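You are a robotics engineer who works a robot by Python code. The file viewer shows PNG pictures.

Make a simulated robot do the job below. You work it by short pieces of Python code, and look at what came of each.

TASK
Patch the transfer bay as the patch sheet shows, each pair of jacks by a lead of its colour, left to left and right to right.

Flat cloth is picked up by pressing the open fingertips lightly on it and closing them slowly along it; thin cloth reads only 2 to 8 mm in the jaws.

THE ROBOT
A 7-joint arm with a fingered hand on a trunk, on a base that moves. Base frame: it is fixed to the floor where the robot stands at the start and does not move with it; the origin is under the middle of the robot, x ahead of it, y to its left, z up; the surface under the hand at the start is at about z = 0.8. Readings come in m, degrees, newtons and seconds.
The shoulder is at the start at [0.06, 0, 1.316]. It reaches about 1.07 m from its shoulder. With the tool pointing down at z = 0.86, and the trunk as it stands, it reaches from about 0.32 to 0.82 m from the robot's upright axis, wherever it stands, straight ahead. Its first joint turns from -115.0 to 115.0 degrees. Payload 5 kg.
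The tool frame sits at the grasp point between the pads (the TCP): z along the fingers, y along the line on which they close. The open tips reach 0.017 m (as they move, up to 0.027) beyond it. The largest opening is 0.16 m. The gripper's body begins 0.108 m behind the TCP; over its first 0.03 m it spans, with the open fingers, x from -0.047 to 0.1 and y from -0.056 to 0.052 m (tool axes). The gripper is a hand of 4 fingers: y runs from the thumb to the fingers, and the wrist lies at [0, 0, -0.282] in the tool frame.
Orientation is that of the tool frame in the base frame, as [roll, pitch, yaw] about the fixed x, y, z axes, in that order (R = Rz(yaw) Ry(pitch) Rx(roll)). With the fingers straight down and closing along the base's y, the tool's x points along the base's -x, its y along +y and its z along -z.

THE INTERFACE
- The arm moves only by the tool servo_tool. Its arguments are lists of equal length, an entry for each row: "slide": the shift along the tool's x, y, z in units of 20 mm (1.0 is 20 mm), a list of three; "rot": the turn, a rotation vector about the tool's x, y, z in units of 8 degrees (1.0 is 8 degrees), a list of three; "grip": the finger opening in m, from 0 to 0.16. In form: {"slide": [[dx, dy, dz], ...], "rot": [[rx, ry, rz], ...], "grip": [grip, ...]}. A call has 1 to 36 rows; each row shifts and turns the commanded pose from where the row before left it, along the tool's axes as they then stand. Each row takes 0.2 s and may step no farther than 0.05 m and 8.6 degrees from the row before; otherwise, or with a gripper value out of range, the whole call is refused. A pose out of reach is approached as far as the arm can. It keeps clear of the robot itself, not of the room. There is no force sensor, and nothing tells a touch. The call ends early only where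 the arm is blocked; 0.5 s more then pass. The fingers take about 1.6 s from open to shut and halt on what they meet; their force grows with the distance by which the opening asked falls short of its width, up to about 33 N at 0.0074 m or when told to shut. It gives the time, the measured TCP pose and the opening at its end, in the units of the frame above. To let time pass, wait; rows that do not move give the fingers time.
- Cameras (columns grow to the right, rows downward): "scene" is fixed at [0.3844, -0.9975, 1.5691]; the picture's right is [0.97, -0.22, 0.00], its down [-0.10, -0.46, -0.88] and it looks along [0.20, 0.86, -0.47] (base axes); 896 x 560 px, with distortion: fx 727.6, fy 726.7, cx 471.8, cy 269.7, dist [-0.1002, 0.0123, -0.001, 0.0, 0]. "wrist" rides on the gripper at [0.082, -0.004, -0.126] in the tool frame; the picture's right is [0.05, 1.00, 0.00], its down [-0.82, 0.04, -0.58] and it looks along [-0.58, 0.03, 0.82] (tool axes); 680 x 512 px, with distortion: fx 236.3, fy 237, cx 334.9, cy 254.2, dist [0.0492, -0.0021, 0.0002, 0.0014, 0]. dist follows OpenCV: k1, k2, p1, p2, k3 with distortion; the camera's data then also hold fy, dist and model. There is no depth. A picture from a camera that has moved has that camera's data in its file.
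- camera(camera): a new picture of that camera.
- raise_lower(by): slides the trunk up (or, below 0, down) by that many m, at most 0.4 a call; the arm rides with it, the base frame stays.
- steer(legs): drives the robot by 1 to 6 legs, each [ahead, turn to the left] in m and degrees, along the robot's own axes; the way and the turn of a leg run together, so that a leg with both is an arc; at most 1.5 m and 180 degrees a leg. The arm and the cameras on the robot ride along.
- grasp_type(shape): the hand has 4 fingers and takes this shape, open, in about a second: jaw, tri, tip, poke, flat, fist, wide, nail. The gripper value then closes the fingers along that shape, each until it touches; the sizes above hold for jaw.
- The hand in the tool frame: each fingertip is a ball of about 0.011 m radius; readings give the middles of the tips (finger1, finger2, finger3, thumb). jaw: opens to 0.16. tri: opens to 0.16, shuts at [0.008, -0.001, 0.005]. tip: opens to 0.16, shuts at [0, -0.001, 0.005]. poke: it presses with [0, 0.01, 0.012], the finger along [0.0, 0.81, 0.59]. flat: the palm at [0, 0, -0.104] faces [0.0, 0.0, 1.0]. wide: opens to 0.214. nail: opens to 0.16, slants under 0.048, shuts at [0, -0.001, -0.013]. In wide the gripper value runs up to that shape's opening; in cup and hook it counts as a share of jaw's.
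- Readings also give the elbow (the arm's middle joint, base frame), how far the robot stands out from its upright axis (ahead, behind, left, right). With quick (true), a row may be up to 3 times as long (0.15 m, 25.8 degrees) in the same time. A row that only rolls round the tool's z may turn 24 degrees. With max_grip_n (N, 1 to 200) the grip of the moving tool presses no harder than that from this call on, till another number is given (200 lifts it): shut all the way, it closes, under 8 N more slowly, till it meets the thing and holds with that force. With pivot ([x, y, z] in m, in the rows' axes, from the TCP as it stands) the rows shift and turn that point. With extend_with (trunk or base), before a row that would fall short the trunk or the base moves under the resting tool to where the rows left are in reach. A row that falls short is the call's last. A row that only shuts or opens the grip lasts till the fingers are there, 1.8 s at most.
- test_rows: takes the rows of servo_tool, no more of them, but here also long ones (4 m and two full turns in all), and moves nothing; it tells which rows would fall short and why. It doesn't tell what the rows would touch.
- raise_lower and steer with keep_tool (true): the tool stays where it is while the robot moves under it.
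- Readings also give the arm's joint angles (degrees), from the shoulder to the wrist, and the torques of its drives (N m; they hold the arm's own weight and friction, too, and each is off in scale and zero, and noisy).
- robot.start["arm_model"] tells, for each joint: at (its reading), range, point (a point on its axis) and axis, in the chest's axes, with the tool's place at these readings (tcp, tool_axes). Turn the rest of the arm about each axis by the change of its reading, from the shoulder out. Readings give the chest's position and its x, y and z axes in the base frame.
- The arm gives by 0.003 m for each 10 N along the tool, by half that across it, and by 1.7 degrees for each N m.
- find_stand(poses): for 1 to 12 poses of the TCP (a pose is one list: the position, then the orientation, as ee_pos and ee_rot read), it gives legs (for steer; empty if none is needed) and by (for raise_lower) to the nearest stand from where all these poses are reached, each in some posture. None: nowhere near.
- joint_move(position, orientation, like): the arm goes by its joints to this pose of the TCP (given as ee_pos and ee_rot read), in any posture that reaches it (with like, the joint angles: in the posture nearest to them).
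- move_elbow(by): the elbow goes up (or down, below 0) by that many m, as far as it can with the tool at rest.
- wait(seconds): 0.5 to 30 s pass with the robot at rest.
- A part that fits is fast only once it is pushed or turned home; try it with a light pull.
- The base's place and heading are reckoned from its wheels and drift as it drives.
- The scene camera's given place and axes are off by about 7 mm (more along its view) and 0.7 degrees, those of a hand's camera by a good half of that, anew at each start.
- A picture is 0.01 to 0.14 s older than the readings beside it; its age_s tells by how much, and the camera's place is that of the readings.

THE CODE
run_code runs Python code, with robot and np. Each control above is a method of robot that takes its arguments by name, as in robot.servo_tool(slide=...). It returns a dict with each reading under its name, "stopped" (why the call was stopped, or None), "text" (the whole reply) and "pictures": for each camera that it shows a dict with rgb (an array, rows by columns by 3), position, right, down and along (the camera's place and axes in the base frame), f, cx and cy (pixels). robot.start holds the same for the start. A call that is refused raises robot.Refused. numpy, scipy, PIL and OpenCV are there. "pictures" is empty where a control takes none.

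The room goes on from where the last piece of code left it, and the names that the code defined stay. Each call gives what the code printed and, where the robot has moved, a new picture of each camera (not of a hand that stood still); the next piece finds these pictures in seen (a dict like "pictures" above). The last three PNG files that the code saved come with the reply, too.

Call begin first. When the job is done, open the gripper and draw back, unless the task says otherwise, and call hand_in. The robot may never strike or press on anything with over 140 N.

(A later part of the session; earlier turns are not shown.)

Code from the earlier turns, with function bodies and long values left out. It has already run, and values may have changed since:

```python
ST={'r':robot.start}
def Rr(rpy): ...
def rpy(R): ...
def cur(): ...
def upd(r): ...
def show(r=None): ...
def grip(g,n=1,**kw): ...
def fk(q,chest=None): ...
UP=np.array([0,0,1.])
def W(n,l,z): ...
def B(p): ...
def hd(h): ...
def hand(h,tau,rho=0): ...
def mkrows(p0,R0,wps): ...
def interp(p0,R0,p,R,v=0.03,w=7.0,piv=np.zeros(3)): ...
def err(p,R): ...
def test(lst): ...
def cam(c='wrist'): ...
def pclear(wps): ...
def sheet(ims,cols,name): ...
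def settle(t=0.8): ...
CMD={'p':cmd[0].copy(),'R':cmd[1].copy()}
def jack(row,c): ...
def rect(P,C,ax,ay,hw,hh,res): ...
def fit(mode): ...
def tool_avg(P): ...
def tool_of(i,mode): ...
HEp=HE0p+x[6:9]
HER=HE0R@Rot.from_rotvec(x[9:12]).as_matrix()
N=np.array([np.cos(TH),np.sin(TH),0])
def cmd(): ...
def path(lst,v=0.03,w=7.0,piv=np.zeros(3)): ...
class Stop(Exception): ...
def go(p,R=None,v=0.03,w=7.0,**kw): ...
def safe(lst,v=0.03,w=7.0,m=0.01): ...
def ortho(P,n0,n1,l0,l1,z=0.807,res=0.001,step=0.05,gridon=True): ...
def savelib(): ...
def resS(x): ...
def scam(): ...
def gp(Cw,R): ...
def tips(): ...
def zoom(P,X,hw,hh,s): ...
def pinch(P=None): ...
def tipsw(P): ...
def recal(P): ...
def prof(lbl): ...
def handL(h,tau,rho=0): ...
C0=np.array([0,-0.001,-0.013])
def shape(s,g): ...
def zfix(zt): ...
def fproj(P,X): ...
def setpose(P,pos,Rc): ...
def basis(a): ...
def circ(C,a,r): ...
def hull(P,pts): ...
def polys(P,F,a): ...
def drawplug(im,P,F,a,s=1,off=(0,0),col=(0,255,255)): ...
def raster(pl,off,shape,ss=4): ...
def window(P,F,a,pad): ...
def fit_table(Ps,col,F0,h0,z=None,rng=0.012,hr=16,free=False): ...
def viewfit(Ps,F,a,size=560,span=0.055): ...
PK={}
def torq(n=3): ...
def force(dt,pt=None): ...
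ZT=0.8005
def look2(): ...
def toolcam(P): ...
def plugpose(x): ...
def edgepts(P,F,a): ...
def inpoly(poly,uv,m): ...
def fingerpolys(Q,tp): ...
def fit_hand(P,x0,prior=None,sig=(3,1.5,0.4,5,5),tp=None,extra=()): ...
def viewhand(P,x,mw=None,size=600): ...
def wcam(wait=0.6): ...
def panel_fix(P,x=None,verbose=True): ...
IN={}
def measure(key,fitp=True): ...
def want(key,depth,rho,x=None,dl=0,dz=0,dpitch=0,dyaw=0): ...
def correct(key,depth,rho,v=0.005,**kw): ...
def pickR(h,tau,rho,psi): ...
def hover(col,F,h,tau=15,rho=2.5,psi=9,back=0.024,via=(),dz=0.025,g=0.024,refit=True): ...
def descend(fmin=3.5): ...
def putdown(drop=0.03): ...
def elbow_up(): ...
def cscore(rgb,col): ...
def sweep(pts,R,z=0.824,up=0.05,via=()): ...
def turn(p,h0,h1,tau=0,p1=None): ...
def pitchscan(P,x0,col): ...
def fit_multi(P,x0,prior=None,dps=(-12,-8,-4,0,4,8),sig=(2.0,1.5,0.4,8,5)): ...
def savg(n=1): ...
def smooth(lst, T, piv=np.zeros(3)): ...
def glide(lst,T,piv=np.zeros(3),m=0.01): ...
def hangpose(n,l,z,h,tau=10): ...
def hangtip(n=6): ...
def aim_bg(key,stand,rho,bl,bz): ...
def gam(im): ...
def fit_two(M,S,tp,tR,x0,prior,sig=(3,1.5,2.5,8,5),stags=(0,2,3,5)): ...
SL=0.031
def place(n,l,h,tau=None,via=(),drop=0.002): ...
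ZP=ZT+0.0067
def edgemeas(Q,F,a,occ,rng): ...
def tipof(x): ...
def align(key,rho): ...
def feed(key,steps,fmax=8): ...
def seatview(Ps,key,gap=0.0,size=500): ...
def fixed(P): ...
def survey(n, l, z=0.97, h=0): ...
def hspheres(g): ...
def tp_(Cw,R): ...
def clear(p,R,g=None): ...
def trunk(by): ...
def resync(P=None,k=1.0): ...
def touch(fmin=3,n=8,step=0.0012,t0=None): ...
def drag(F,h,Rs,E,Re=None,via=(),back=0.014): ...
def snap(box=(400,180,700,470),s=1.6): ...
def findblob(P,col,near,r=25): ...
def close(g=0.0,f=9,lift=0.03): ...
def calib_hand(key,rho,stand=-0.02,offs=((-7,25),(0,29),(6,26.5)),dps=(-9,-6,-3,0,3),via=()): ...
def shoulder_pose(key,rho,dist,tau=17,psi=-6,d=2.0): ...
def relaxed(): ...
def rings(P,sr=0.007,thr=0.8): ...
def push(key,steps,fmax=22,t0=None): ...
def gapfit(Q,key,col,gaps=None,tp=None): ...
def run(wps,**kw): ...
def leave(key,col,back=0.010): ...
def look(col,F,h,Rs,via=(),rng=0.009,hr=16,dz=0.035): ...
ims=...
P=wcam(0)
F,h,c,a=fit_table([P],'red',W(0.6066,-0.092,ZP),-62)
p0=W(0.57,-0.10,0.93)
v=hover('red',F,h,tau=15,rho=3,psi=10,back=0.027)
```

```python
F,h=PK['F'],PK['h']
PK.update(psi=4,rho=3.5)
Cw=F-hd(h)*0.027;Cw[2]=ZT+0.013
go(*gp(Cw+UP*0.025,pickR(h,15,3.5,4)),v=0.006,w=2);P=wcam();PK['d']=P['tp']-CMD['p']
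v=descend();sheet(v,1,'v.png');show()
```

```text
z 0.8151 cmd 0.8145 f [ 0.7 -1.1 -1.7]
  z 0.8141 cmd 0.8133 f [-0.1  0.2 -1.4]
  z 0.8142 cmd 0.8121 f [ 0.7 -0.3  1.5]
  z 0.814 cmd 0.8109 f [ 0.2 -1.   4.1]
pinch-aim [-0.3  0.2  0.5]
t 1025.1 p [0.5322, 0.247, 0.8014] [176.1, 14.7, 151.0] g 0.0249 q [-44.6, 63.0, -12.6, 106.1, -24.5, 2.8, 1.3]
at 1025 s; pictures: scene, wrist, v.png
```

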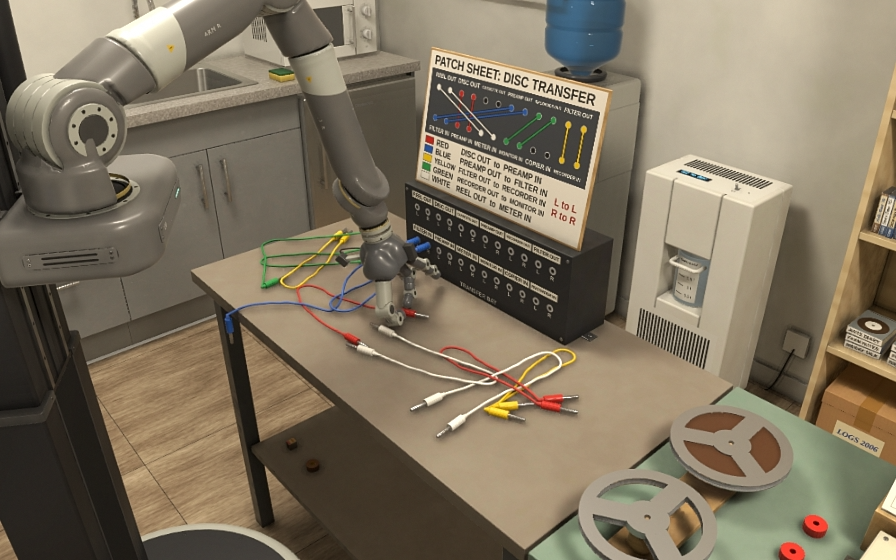

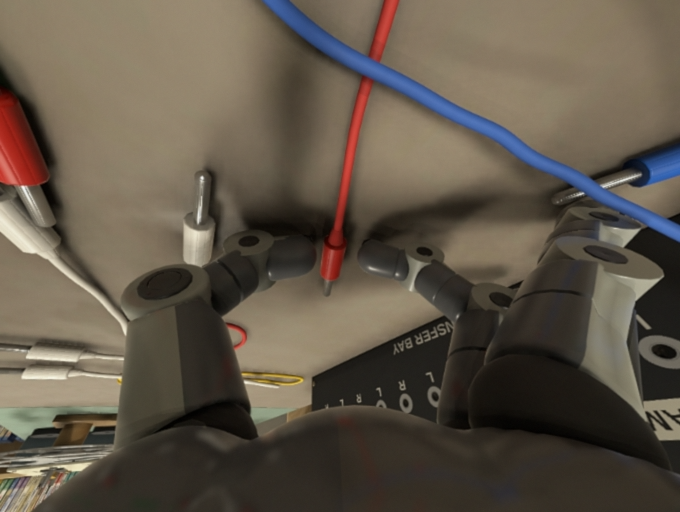

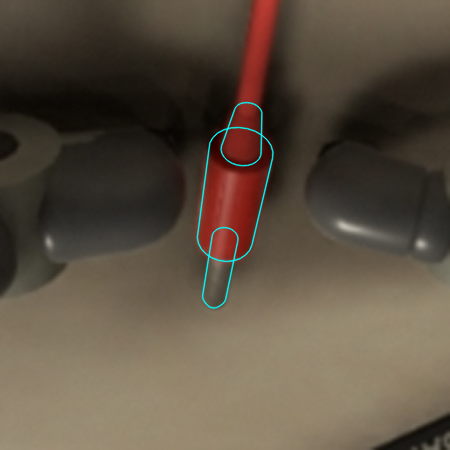

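```python
v=close(lift=0.03)
key=('B',3);rho=30;SKIP={key}
c=pinch()
if ST['r']['grip_width']>0.002:
    safe([gp(W(0.60,-0.06,0.875),handL(-55,14,20)),gp(W(0.625,-0.03,0.885),handL(-25,14,28))],v=0.012,w=4,m=0.004)
    v+=calib_hand(key,rho,via=[gp(W(0.65,0.015,0.895),handL(3,14,28))])
sheet(v,3,'v.png');show()
```

```text
cands [(58.9, 25.6, 13.9), (58.7, 25.6, 13.9), (58.5, 25.6, 13.9)]
width 0.0079 0.0058 x [25.57 -1.04  6.14 13.94 -2.76] {0: (5.0, -0.12), 1: (4.0, -0.17), 2: (16.9, 0.05), 3: (11.0, -0.04), 4: (3.0, -0.04), 5: (9.0, 0.05)}
  cands [(61.7, 22.8, 2.1), (61.7, 22.8, 2.1), (61.6, 22.8, 2.1), (61.4, 22.9, 2.2), (36.9, 23.2, 6.6)]
x [22.81 -0.89  6.21  2.1   0.15] {0: (6.0, -0.3), 1: (6.0, -0.11), 2: (22.0, 0.06), 3: (11.0, 0.01), 4: (4.0, -0.04), 5: (9.0, -0.09)} 0.0041
t 1040.3 p [0.5668, 0.3553, 0.8991] [148.8, 13.8, -154.8] g 0.0041 q [-23.3, 58.2, -2.7, 96.5, -97.6, -42.3, 30.2]
at 1040 s; pictures: scene, wrist, v.png
```

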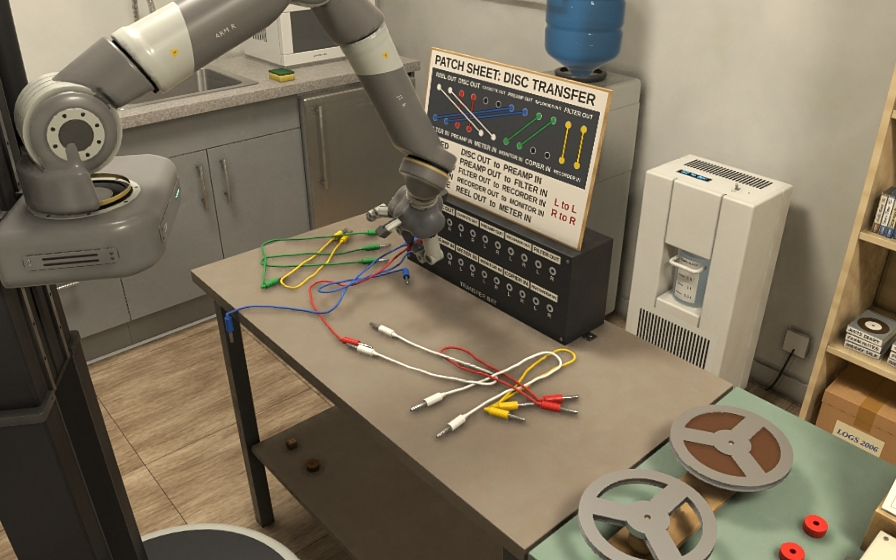

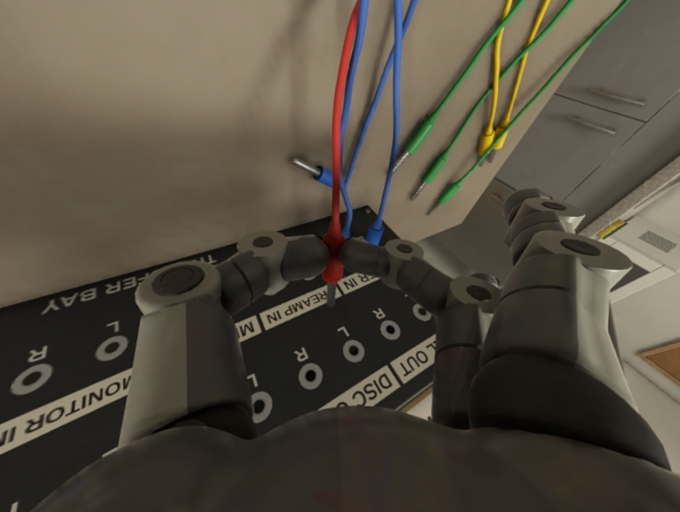

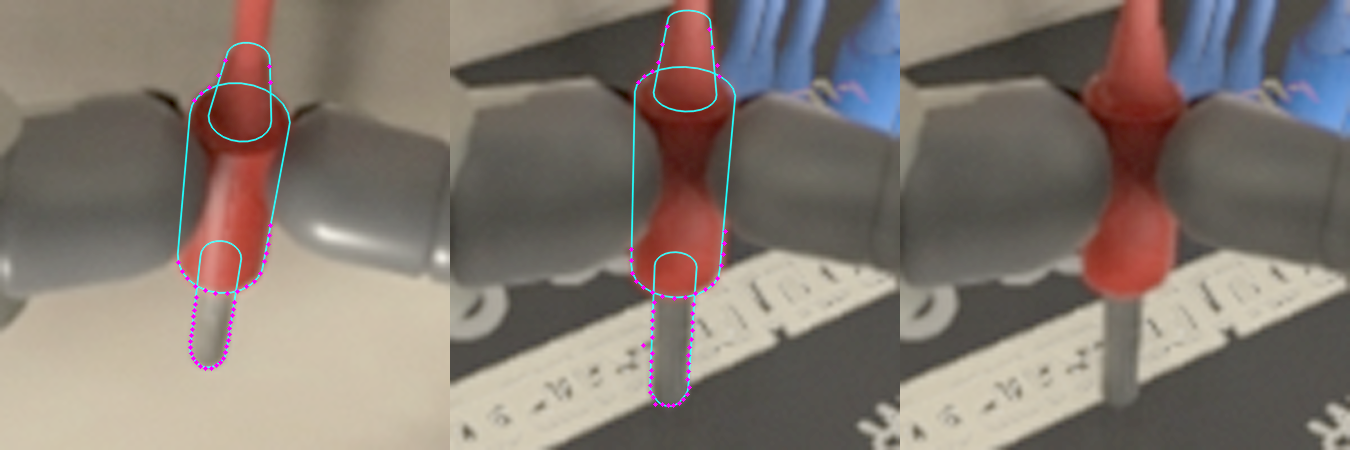

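```python
for dp in (0,4,8):
  for d in (-0.003,0.005,0.010):
    print(dp,d,[(round(c*1000,1),n) for c,n in clear(*want(key,d,rho,dpitch=dp))[:4]])
```

```text
0 -0.003 [(11.1, 'box/bay'), (13.3, 'body/bay'), (14.0, 's3/bay'), (14.4, 's3k/bay')]
0 0.005 [(3.1, 'box/bay'), (5.3, 'body/bay'), (6.0, 's3/bay'), (6.4, 's3k/bay')]
0 0.01 [(-1.9, 'box/bay'), (0.3, 'body/bay'), (1.0, 's3/bay'), (1.4, 's3k/bay')]
4 -0.003 [(16.7, 's3/bay'), (17.7, 'box/bay'), (20.2, 's3k/bay'), (21.3, 'body/bay')]
4 0.005 [(8.7, 's3/bay'), (9.7, 'box/bay'), (12.2, 's3k/bay'), (13.3, 'body/bay')]
4 0.01 [(3.7, 's3/bay'), (4.7, 'box/bay'), (7.2, 's3k/bay'), (8.3, 'body/bay')]
8 -0.003 [(19.3, 's3/bay'), (24.1, 'box/bay'), (25.9, 's3k/bay'), (28.8, 'body/bay')]
8 0.005 [(11.3, 's3/bay'), (16.1, 'box/bay'), (17.9, 's3k/bay'), (20.8, 'body/bay')]
8 0.01 [(6.3, 's3/bay'), (11.1, 'box/bay'), (12.9, 's3k/bay'), (15.8, 'body/bay')]
at 1040 s; pictures: none, as the robot has not moved
```

```python
def align(key,rho,**kw):
    go(*want(key,-0.012,rho,**kw),v=0.006);ims=[measure(key,False)];correct(key,-0.003,rho,**kw);ims.append(measure(key,False))
    for i in range(2):
        if np.hypot(*IN['e'][1:])<0.5: break
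        correct(key,-0.003,rho,**kw);ims[-1]=measure(key,False)
    IN['t0']=torq(3);return ims[1:]
v=align(key,rho,dpitch=4)
v+=feed(key,[5,4],fmax=5)
sheet([gam(i) for i in v],3,'v.png')
```

```text
rings B4 B7  corr [-0.63  1.13 -0.08] rms 0.01
  x [22.81 -0.89  6.21  2.1   0.15] tip-hole [-11.11  -0.37  -0.23] axis deg [0.5 4.5] 
  rings B4 B7  corr [ 0.61  0.81 -0.35] rms 0.01
  x [22.81 -0.89  6.21  2.1   0.15] tip-hole [-2.27 -0.    0.34] axis deg [0.1 4.1] 
  rings B4 B7  corr [-0.2   0.46 -0.04] rms 0.03
  x [22.81 -0.89  6.21  2.1   0.15] tip-hole [ 2.22 -0.4   0.13] axis deg [-0.  4.] 
force [-0.3 -0.1 -0.1] 0.0042 clear [(11.5, 's3/bay'), (12.5, 'box/bay')]
  rings B4 B7  corr [-0.24  0.59 -0.39] rms 0.02
  x [22.81 -0.89  6.21  2.1   0.15] tip-hole [ 5.88 -0.13  0.6 ] axis deg [0.1 4.1] 
force [-0.3  0.3  0. ] 0.0046 clear [(8.1, 's3/bay'), (8.9, 'box/bay')]
at 1051 s; pictures: scene, wrist, v.png
```

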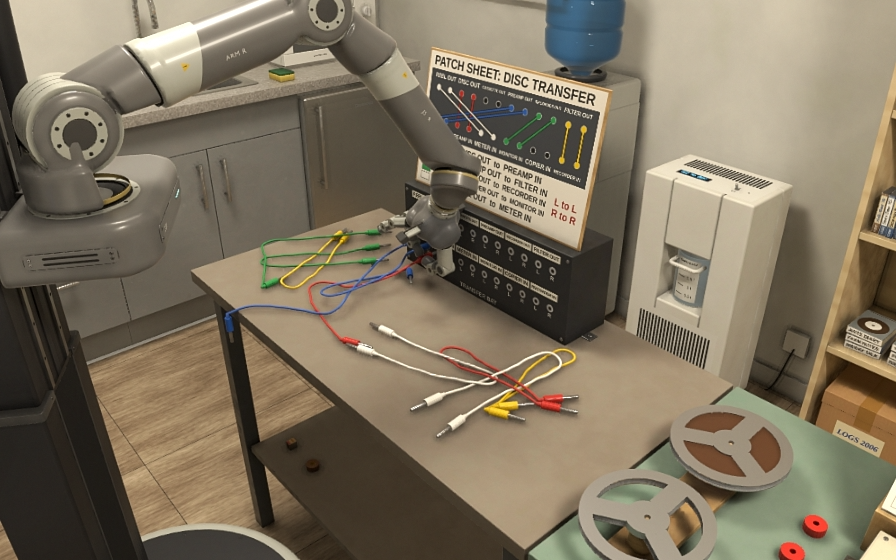

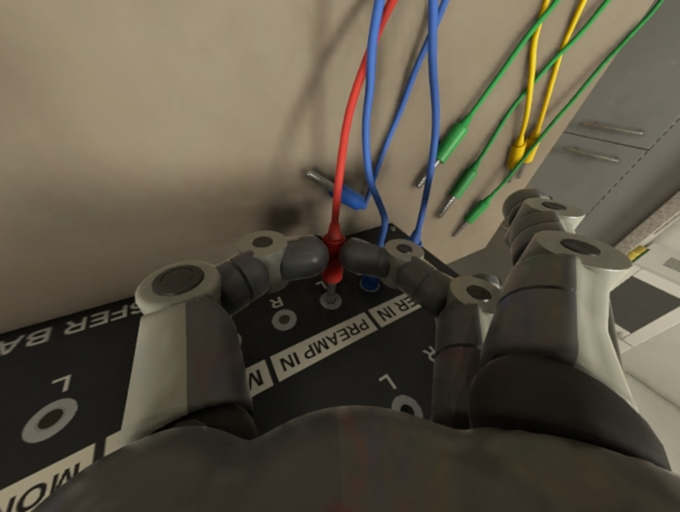

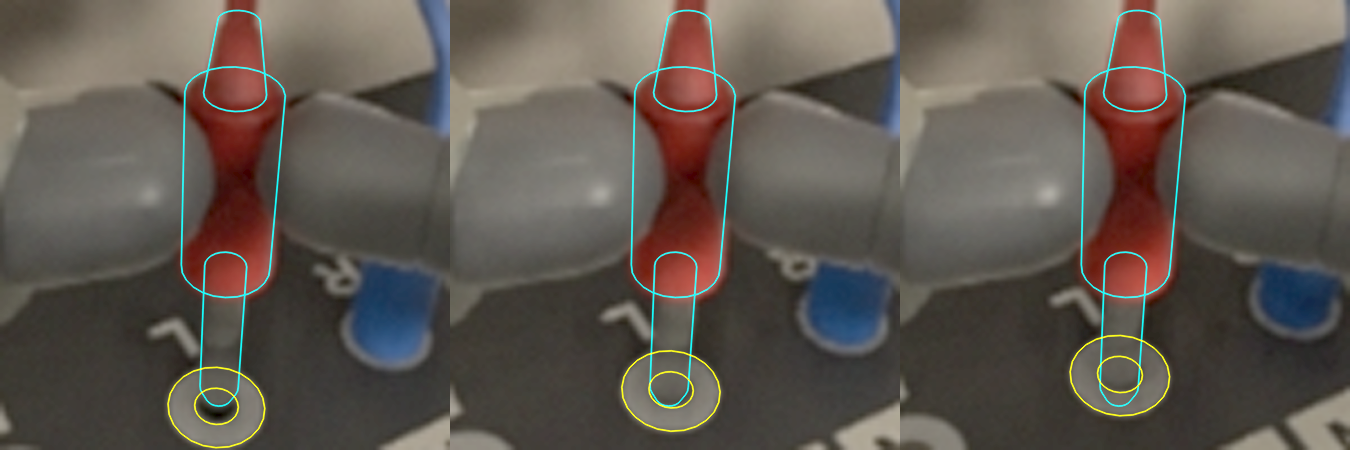

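```python
IN['x']=IN['x']+np.array([1.0,0,0,10,-5])
correct(key,0.007,rho,v=0.002);v=[measure(key,False)];IN['t0']=torq(3)
v+=feed(key,[3,2,2],fmax=4)
sheet([gam(i) for i in v],4,'v.png')
```

```text
rings T3 B4 B7  corr [-0.16  1.2  -0.78] rms 0.05
  x [23.81 -0.89  6.21 12.1  -4.85] tip-hole [ 7.17 -0.26  0.13] axis deg [-0.3 -0.4] 
  rings T3 B4 B7  corr [ 0.96  1.22 -0.08] rms 0.04
  x [23.81 -0.89  6.21 12.1  -4.85] tip-hole [ 9.11 -0.36  0.79] axis deg [-0.4 -0.4] 
force [-2.7 -0.3 -0.1] 0.004 clear [(8.3, 's3/bay'), (17.8, 's3k/bay')]
  rings T3 B4 B7  corr [-1.06  0.98 -1.32] rms 0.05
  x [23.81 -0.89  6.21 12.1  -4.85] tip-hole [10.92 -0.49 -0.09] axis deg [-0.4 -0.4] 
force [-2.8 -0.7  0.4] 0.004 clear [(6.4, 's3/bay'), (16.1, 's3k/bay')]
  rings T3 B4 B7  corr [ 0.33 -0.09  0.34] rms 0.05
  x [23.81 -0.89  6.21 12.1  -4.85] tip-hole [13.14 -0.54 -0.54] axis deg [-0.4 -0.5] 
force [-2.5 -0.9  0.7] 0.0039 clear [(4.2, 's3/bay'), (13.8, 's3k/bay')]
at 1062 s; pictures: scene, wrist, v.png
```

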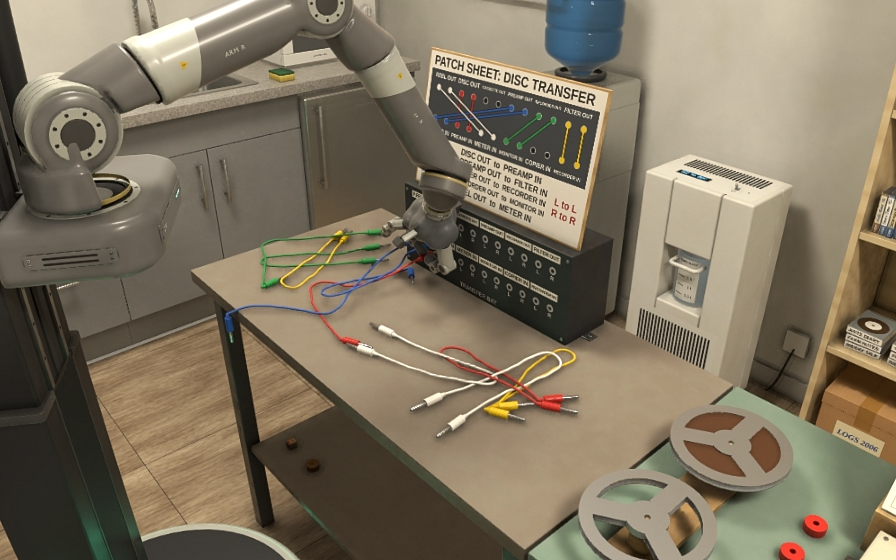

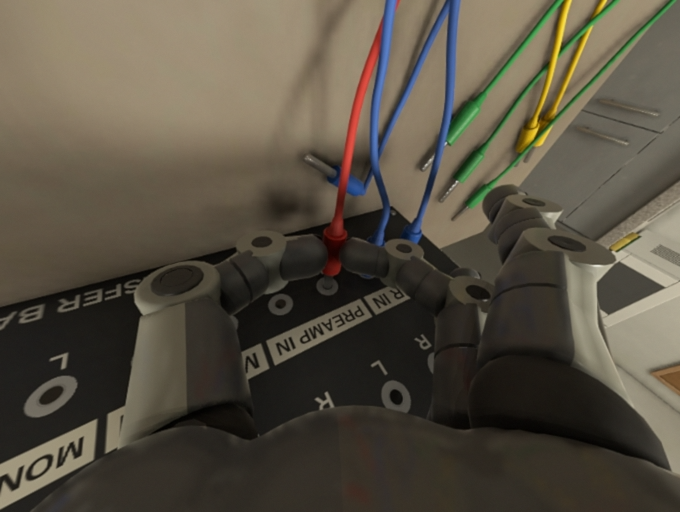

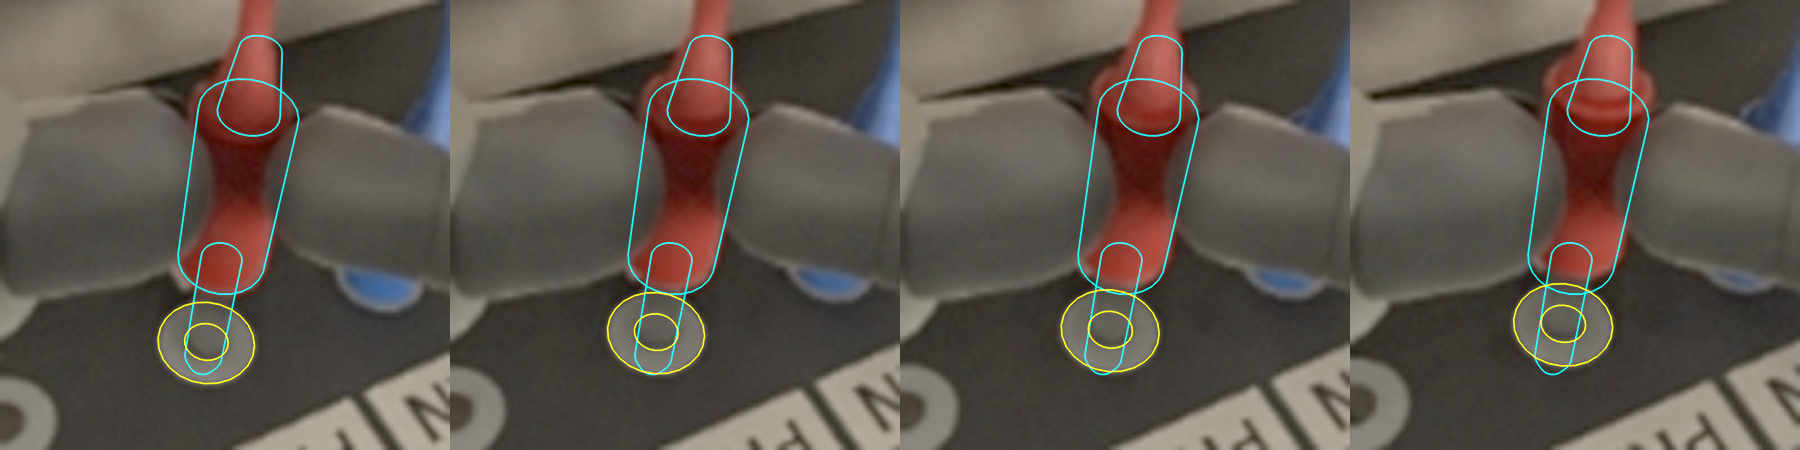

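```python
P=wcam(0);Q=fixed(P);S=scam()
g1,g2=gapfit(Q,key,'red'),gapfit(S,key,'red');print(g1,g2)
v=seatview([Q,S],key,gap=g1*0.001,size=500)
x,info,mw=fit_hand(P,np.array([19,-0.9,6.2,12,-5.]),prior=np.array([19,-0.9,6.2,12,-5.]),sig=(5,1.5,1.0,1.5,1.5));print(x,info)
sheet([gam(i) for i in v],len(v),'v.png')
```

```text
rings T3 B4 B7  corr [ 0.33 -0.09  0.34] rms 0.05
22.0 23.5
[18.5854 -1.1955  5.6562 10.8627 -3.7126] {0: (4.0, -0.31), 1: (4.0, -0.06), 2: (13.8, -0.3), 3: (10.0, -0.05), 4: (5.0, -0.0), 5: (7.0, -0.38)}
at 1062 s; pictures: v.png
```

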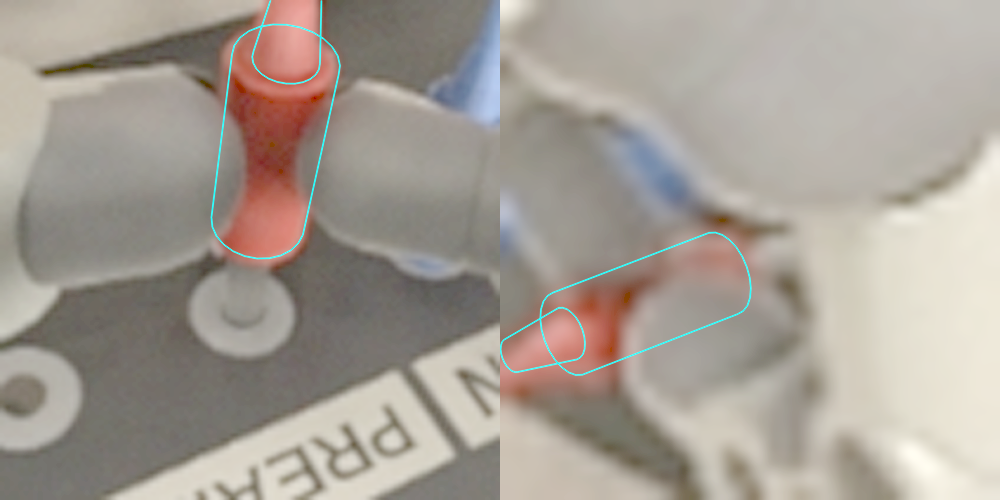

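```python
IN['x']=np.array([18.6,-1.2,5.8,11.5,-4.3]);v=[measure(key,False)]
d0=IN['e'][0]*0.001
IN['x']=np.array([18.8,-1.2,5.8,15,-6.0]);correct(key,d0,rho,v=0.002)
grip(0.0,max_grip_n=16);v=[measure(key,False)];print(tips())
v+=feed(key,[2,2],fmax=7)
P=IN['P'];Q=fixed(P);print(gapfit(Q,key,'red'))
sheet([gam(i) for i in v],4,'v.png')
```

```text
rings T3 B4 B7  corr [ 0.33 -0.09  0.34] rms 0.05
  x [18.6 -1.2  5.8 11.5 -4.3] tip-hole [ 8.01 -0.82  0.38] axis deg [-0.2  0.3] 
  rings T3 B4 B7  corr [-0.16 -0.04 -0.39] rms 0.23
  x [18.8 -1.2  5.8 15.  -6. ] tip-hole [ 7.54 -1.05 -0.6 ] axis deg [-0.2 -0.1] 
[[ 0.0304  0.0933  0.0046]
 [-0.0004  0.0113 -0.0106]
 [-0.0303  0.0933  0.0057]
 [-0.0003 -0.0185 -0.0133]]
  rings T3 B7  corr [-0.01  0.44 -0.49] rms 0.02
  x [18.8 -1.2  5.8 15.  -6. ] tip-hole [ 8.59 -1.28 -0.16] axis deg [-0.2  0.1] 
force [-4.9 -2.7 -0.4] 0.0028 clear [(6.0, 's3/bay'), (18.6, 's3k/bay')]
  rings T3 B7  corr [-0.03  0.37 -0.41] rms 0.01
  x [18.8 -1.2  5.8 15.  -6. ] tip-hole [ 8.95 -1.07 -0.58] axis deg [-0.3  0.1] 
force [-7.4 -3.6 -0.1] 0.003 clear [(5.6, 's3/bay'), (18.2, 's3k/bay')]
STOP force
  rings T3 B7  corr [-0.03  0.37 -0.41] rms 0.01
22.0
at 1070 s; pictures: scene, wrist, v.png
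```

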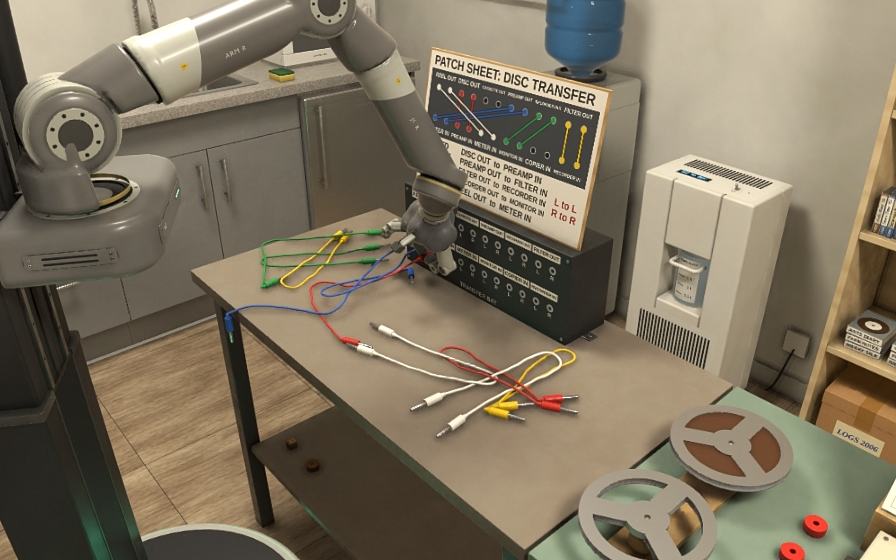

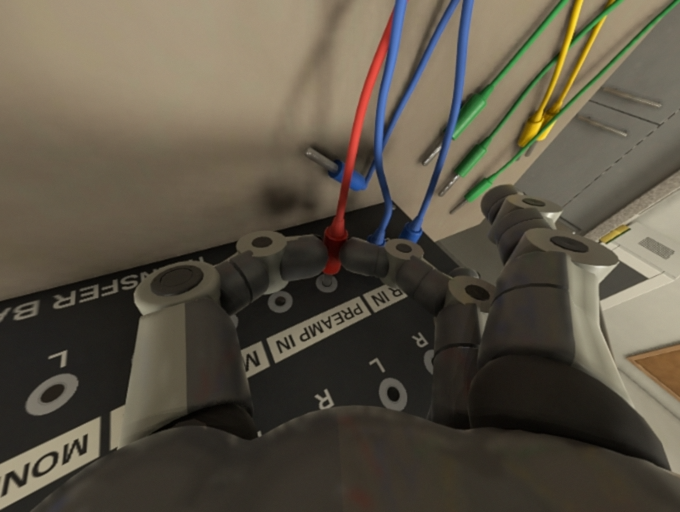

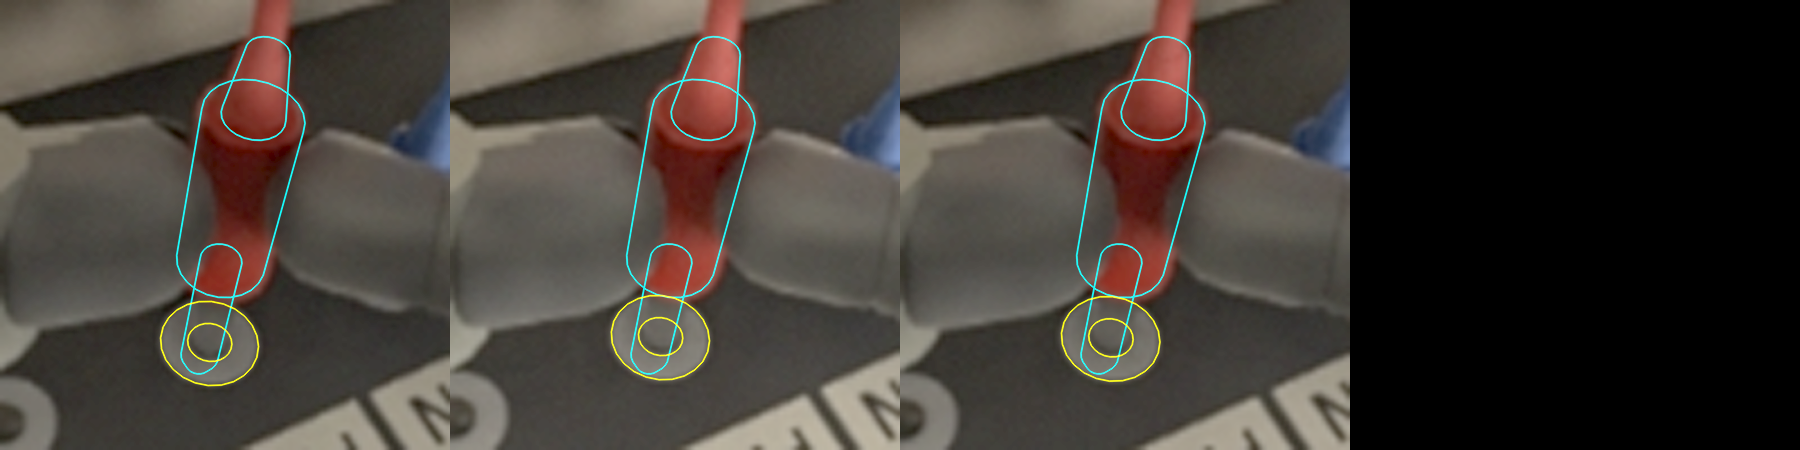

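```python
go(CMD['p']-N*0.0025,v=0.0015);print(force(torq(2)-IN['t0']).round(1))
grip(0.0,max_grip_n=6);grip(0.017,max_grip_n=200)
P=wcam();Q=fixed(P);S=scam()
g1,g2=gapfit(Q,key,'red'),gapfit(S,key,'red');print(g1,g2,force(torq(2)-IN['t0']).round(1))
v=seatview([Q,S],key,gap=g1*0.001,size=500);sheet(v,2,'v.png')
```

```text
[-4.4 -3.7 -0.6]
  rings T2 T3 B4 B7  corr [-0.62 -0.4  -1.04] rms 0.27
21.5 23.5 [0.5 1.2 1.5]
at 1075 s; pictures: scene, wrist, v.png
```

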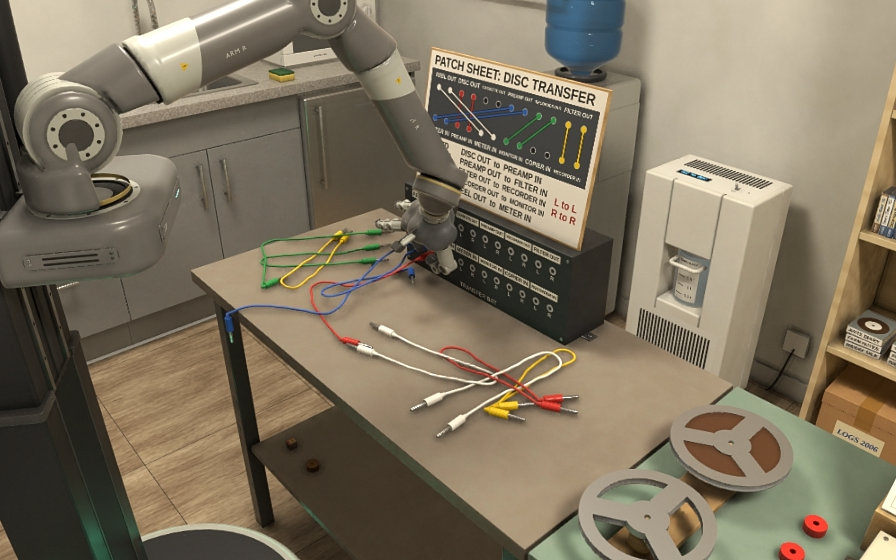

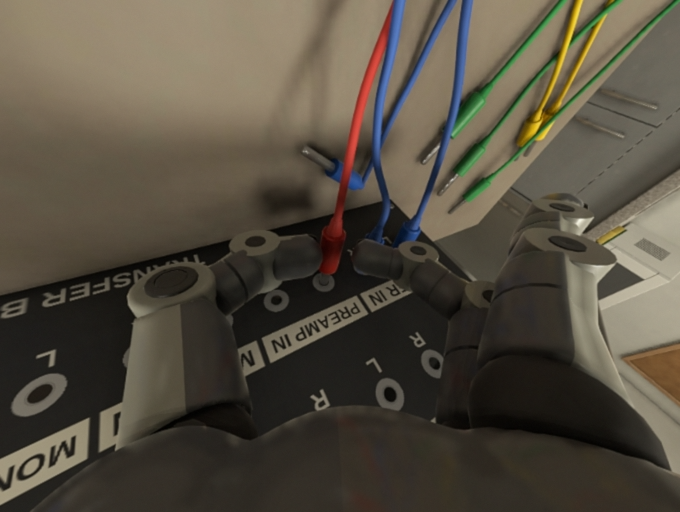

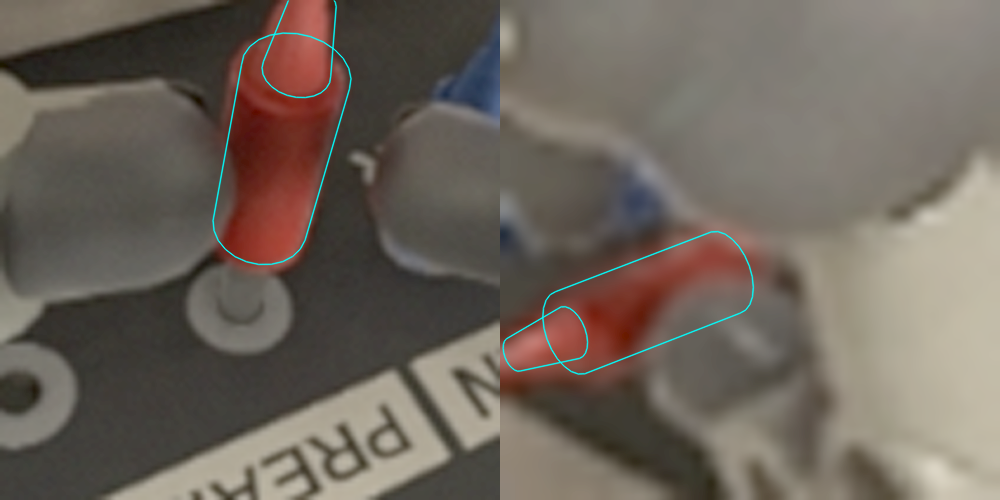

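```python
def behind(key,col,rho):
    P=wcam();p,R,ks=panel_fix(P);off=p-CMD['p']
    pp,RR=shoulder_pose(key,rho,0.064);go(pp-off,RR,v=0.004,w=2)
    P=wcam();Q=fixed(P);g=gapfit(Q,key,col);off=Q['position']-Q['_R']@HER.T@HEp-CMD['p'];print('gap',g,'off',B(off)*1000)
    v=seatview([Q],key,gap=g*0.001,size=450)
    pp,RR=shoulder_pose(key,rho,SL+g*0.001+0.009,d=1.5);go(pp-off,RR,v=0.003,w=2)
    grip(0.0,max_grip_n=22);P=wcam();Q=fixed(P);v+=seatview([Q],key,gap=g*0.001,size=450)
    p,R,ks=panel_fix(P,verbose=False);print('pinch',(B(p+R@C0-jack(*key))*1000).round(1),ST['r']['grip_width']);return g,v
g,v=behind(key,'red',rho)
sheet(v,2,'v.png')
```

```text
rings T2 T3 B4 B7  corr [-0.64 -0.42 -1.01] rms 0.28
  rings T2 B4 B7  corr [ 0.31  0.99 -0.51] rms 0.02
gap 20.0 off [ 0.4309 -0.3256 -0.8742]
  rings T2 B4 B7  corr [-0.44  0.77 -0.65] rms 0.06
pinch [-59.7  -1.1   0.4] 0.0
at 1081 s; pictures: scene, wrist, v.png
```

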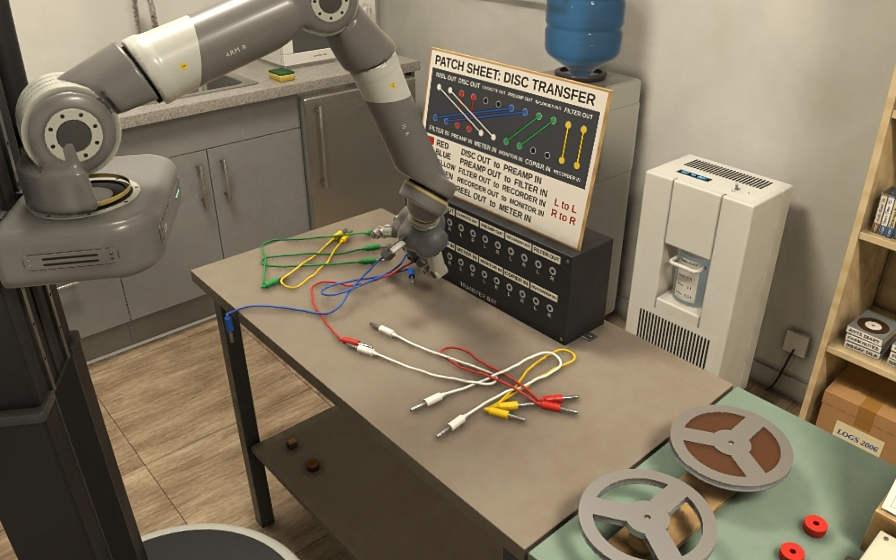

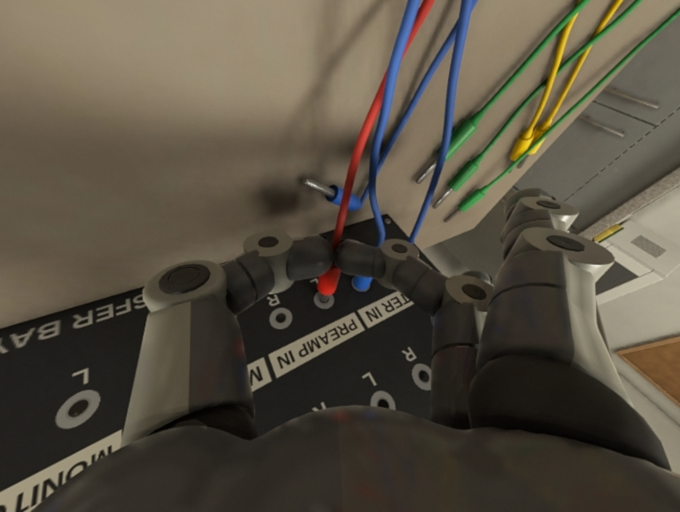

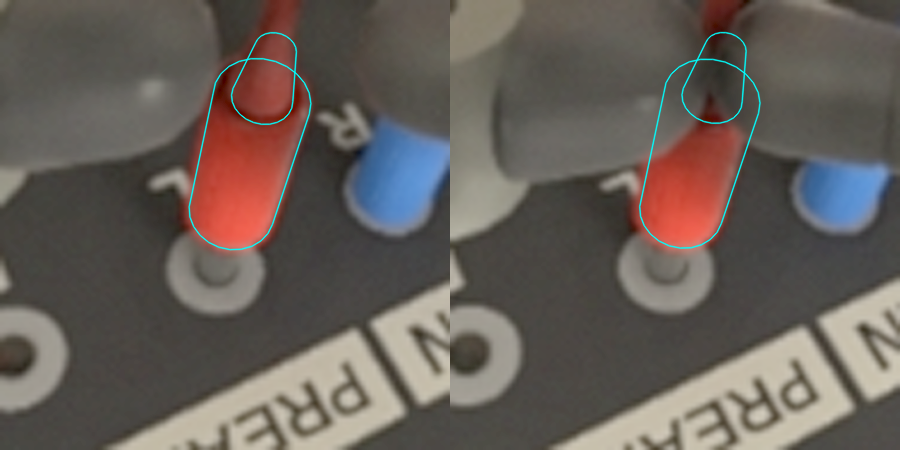

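```python
t0=torq(3)
Q,log=push(key,[3,3,3,3,3,3,3,2],fmax=17,t0=t0)
sheet(seatview([Q],key,size=450),1,'v.png')
```

```text
pinch [-59.4  -1.   -0.2] f [-3.3 -0.4  0.6] w 0.0 clr [(26, 's3/bay')] 3
  pinch [-55.7  -1.5   0.4] f [-2.7 -0.   0.7] w 0.0 clr [(22, 's3/bay')] 2
  pinch [-53.5  -1.3   0.8] f [-5.   0.5 -0. ] w 0.0 clr [(20, 's3/bay')] 2
  pinch [-53.1  -1.5   0.1] f [-10.4   0.6   2.1] w 0.0 clr [(20, 's3/bay')] 2
  pinch [-51.5  -1.6   0.6] f [-12.9   1.4   0.7] w 0.0 clr [(18, 's3/bay')] 2
  pinch [-47.3  -1.5   1.2] f [-11.4   1.1   0.4] w 0.0 clr [(14, 's3/bay')] 3
  pinch [-43.5  -1.6   1.5] f [-10.5   1.2  -0.6] w 0.0 clr [(10, 's3/bay')] 3
  pinch [-40.9  -1.8   1.5] f [-9.6  0.9 -1.5] w 0.0 clr [(8, 's3/bay')] 3
at 1096 s; pictures: scene, wrist, v.png
```

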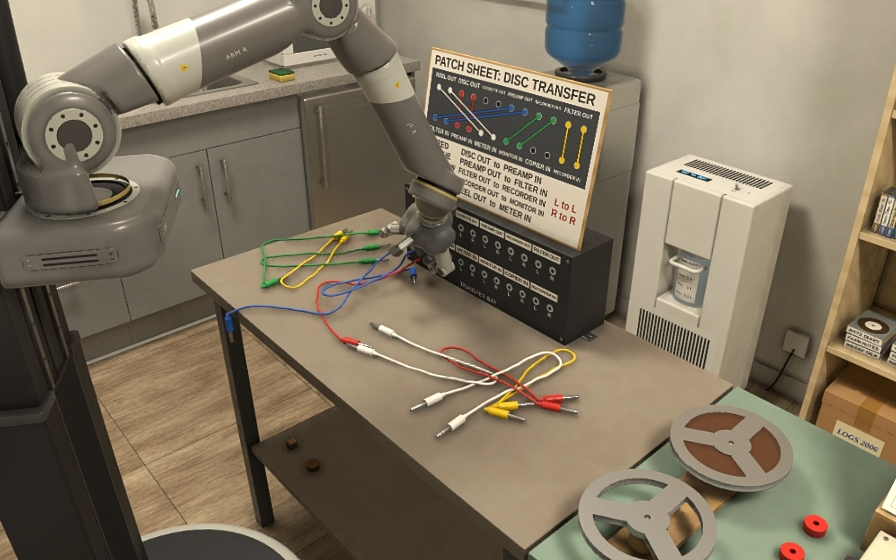

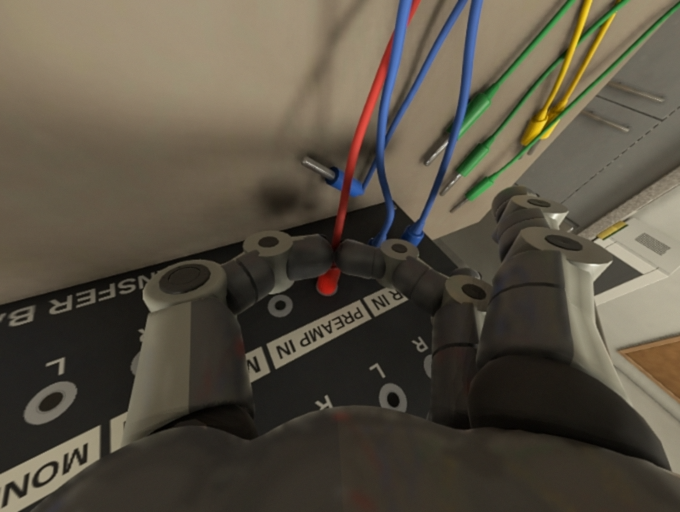

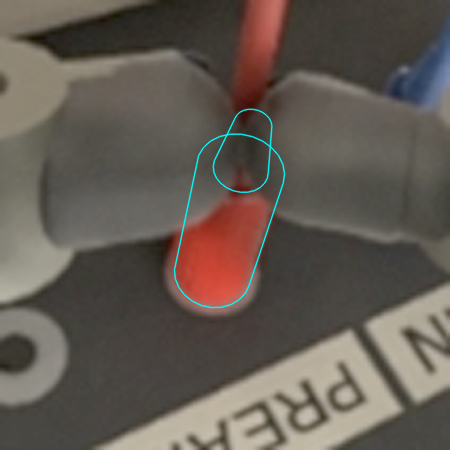

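```python
Q,log=push(key,[2,2,2,1.5],fmax=16,t0=t0)
if -log[-1][1]>14 and log[-1][0]-log[-2][0]<0.9:
    v=leave(key,'red');sheet(v,2,'v.png')
```

```text
pinch [-40.6  -1.7   1.4] f [-14.4   0.6  -0.6] w 0.0 clr [(7, 's3/bay')] 3
  pinch [-40.5  -1.7   1.3] f [-16.1   1.7   0. ] w 0.0 clr [(7, 's3/bay')] 3
  rings T1 T2 T3 T4 T5 T8 T9 B7 B8 B9 B10  corr [-0.21  0.24 -1.37] rms 0.05
gap wrist 3.0 scene 3.0
at 1105 s; pictures: scene, wrist, v.png
```

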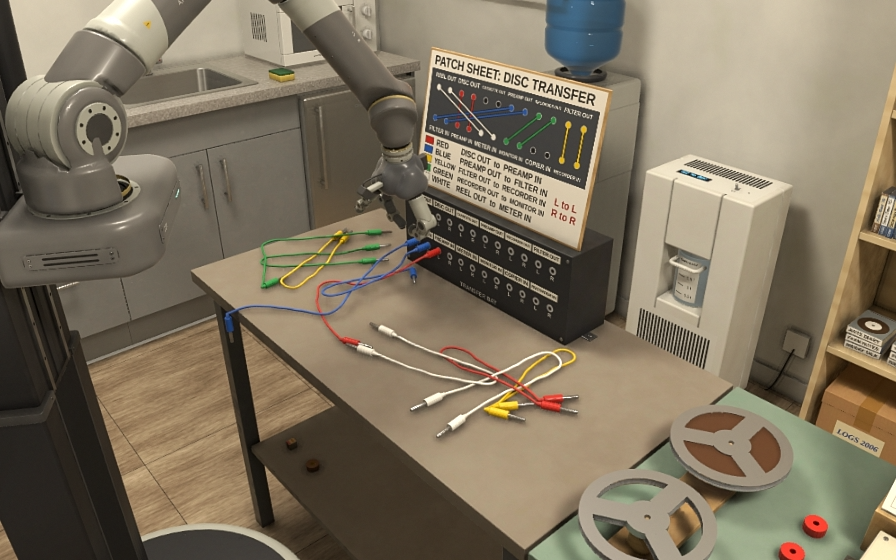

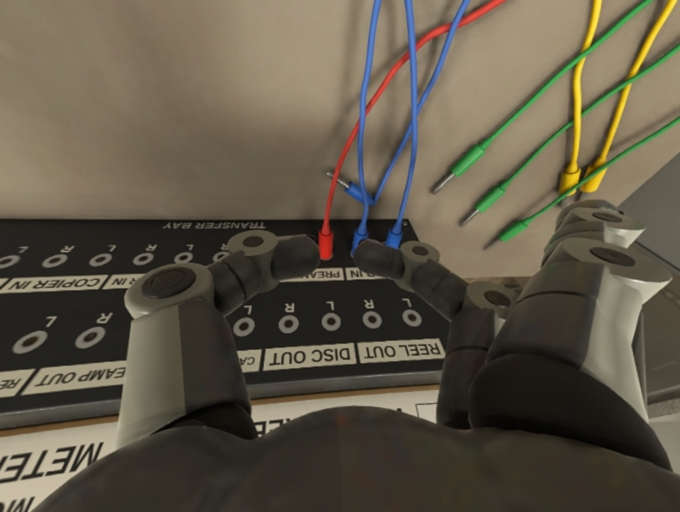

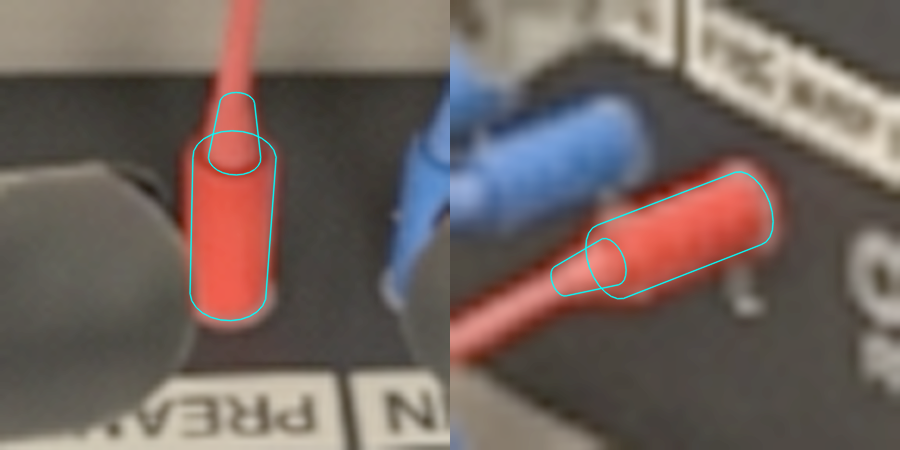

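```python
safe([(W(0.60,-0.05,0.96),handL(0,5))]);shape('tip',0.004);elbow_up();resync()
F,h,c,v=look('red',W(0.586,-0.466,ZP),-62,handL(-62,0,0),via=[(W(0.57,-0.35,0.94),handL(-50,0))],rng=0.006,hr=8)
sheet(v,1,'v.png');show()
```

```text
look [ 0.5881 -0.4638  0.8072] -62.4 -1.39
t 1118.5 p [0.7336, -0.0993, 0.8627] [179.6, 0.2, 148.1] g 0.0044 q [-8.2, 73.9, -30.6, 66.5, -124.2, -57.8, 107.3]
at 1118 s; pictures: scene, wrist, v.png
```

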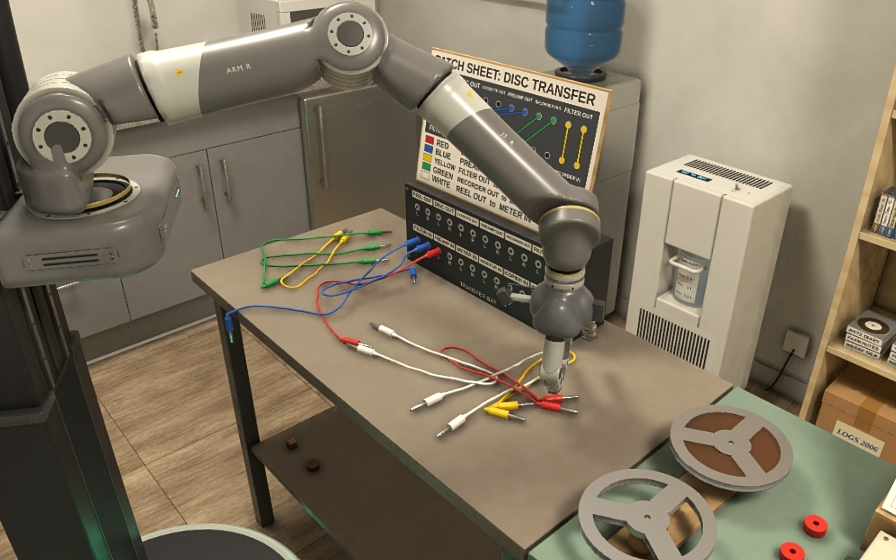

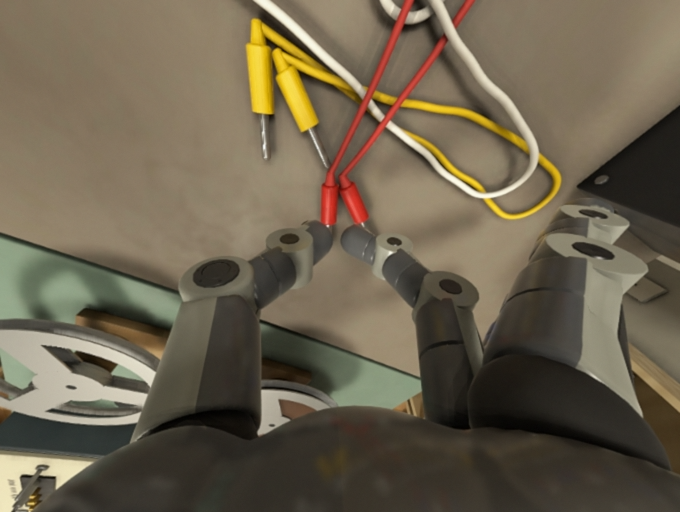

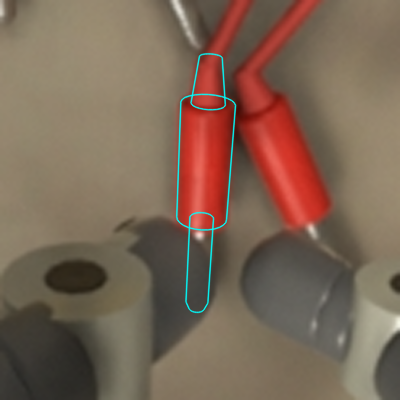

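```python
ims=drag(F,h,handL(h,0,0),(0.548,-0.515),handL(-98,0,0),back=0.009)
sheet(ims,2,'o.png');show()
```

```text
z 0.8253 0.8264 [-0.6 -0.3  1.8]
  z 0.8241 0.8265 [-0.5 -1.   2.7]
  z 0.8229 0.822 [ 0.   0.2 -1.3]
  z 0.8217 0.8218 [-0.1  0.6  1.9]
  z 0.8205 0.8212 [-0.1  0.4  2.3]
  z 0.8193 0.8208 [-1.6  1.7  5.8]
t 1139.8 p [0.7314, -0.1783, 0.8772] [179.4, -0.5, 112.0] g 0.0036 q [-2.5, 75.4, -34.5, 62.2, -119.4, -63.4, 139.0]
at 1140 s; pictures: scene, wrist, o.png
```

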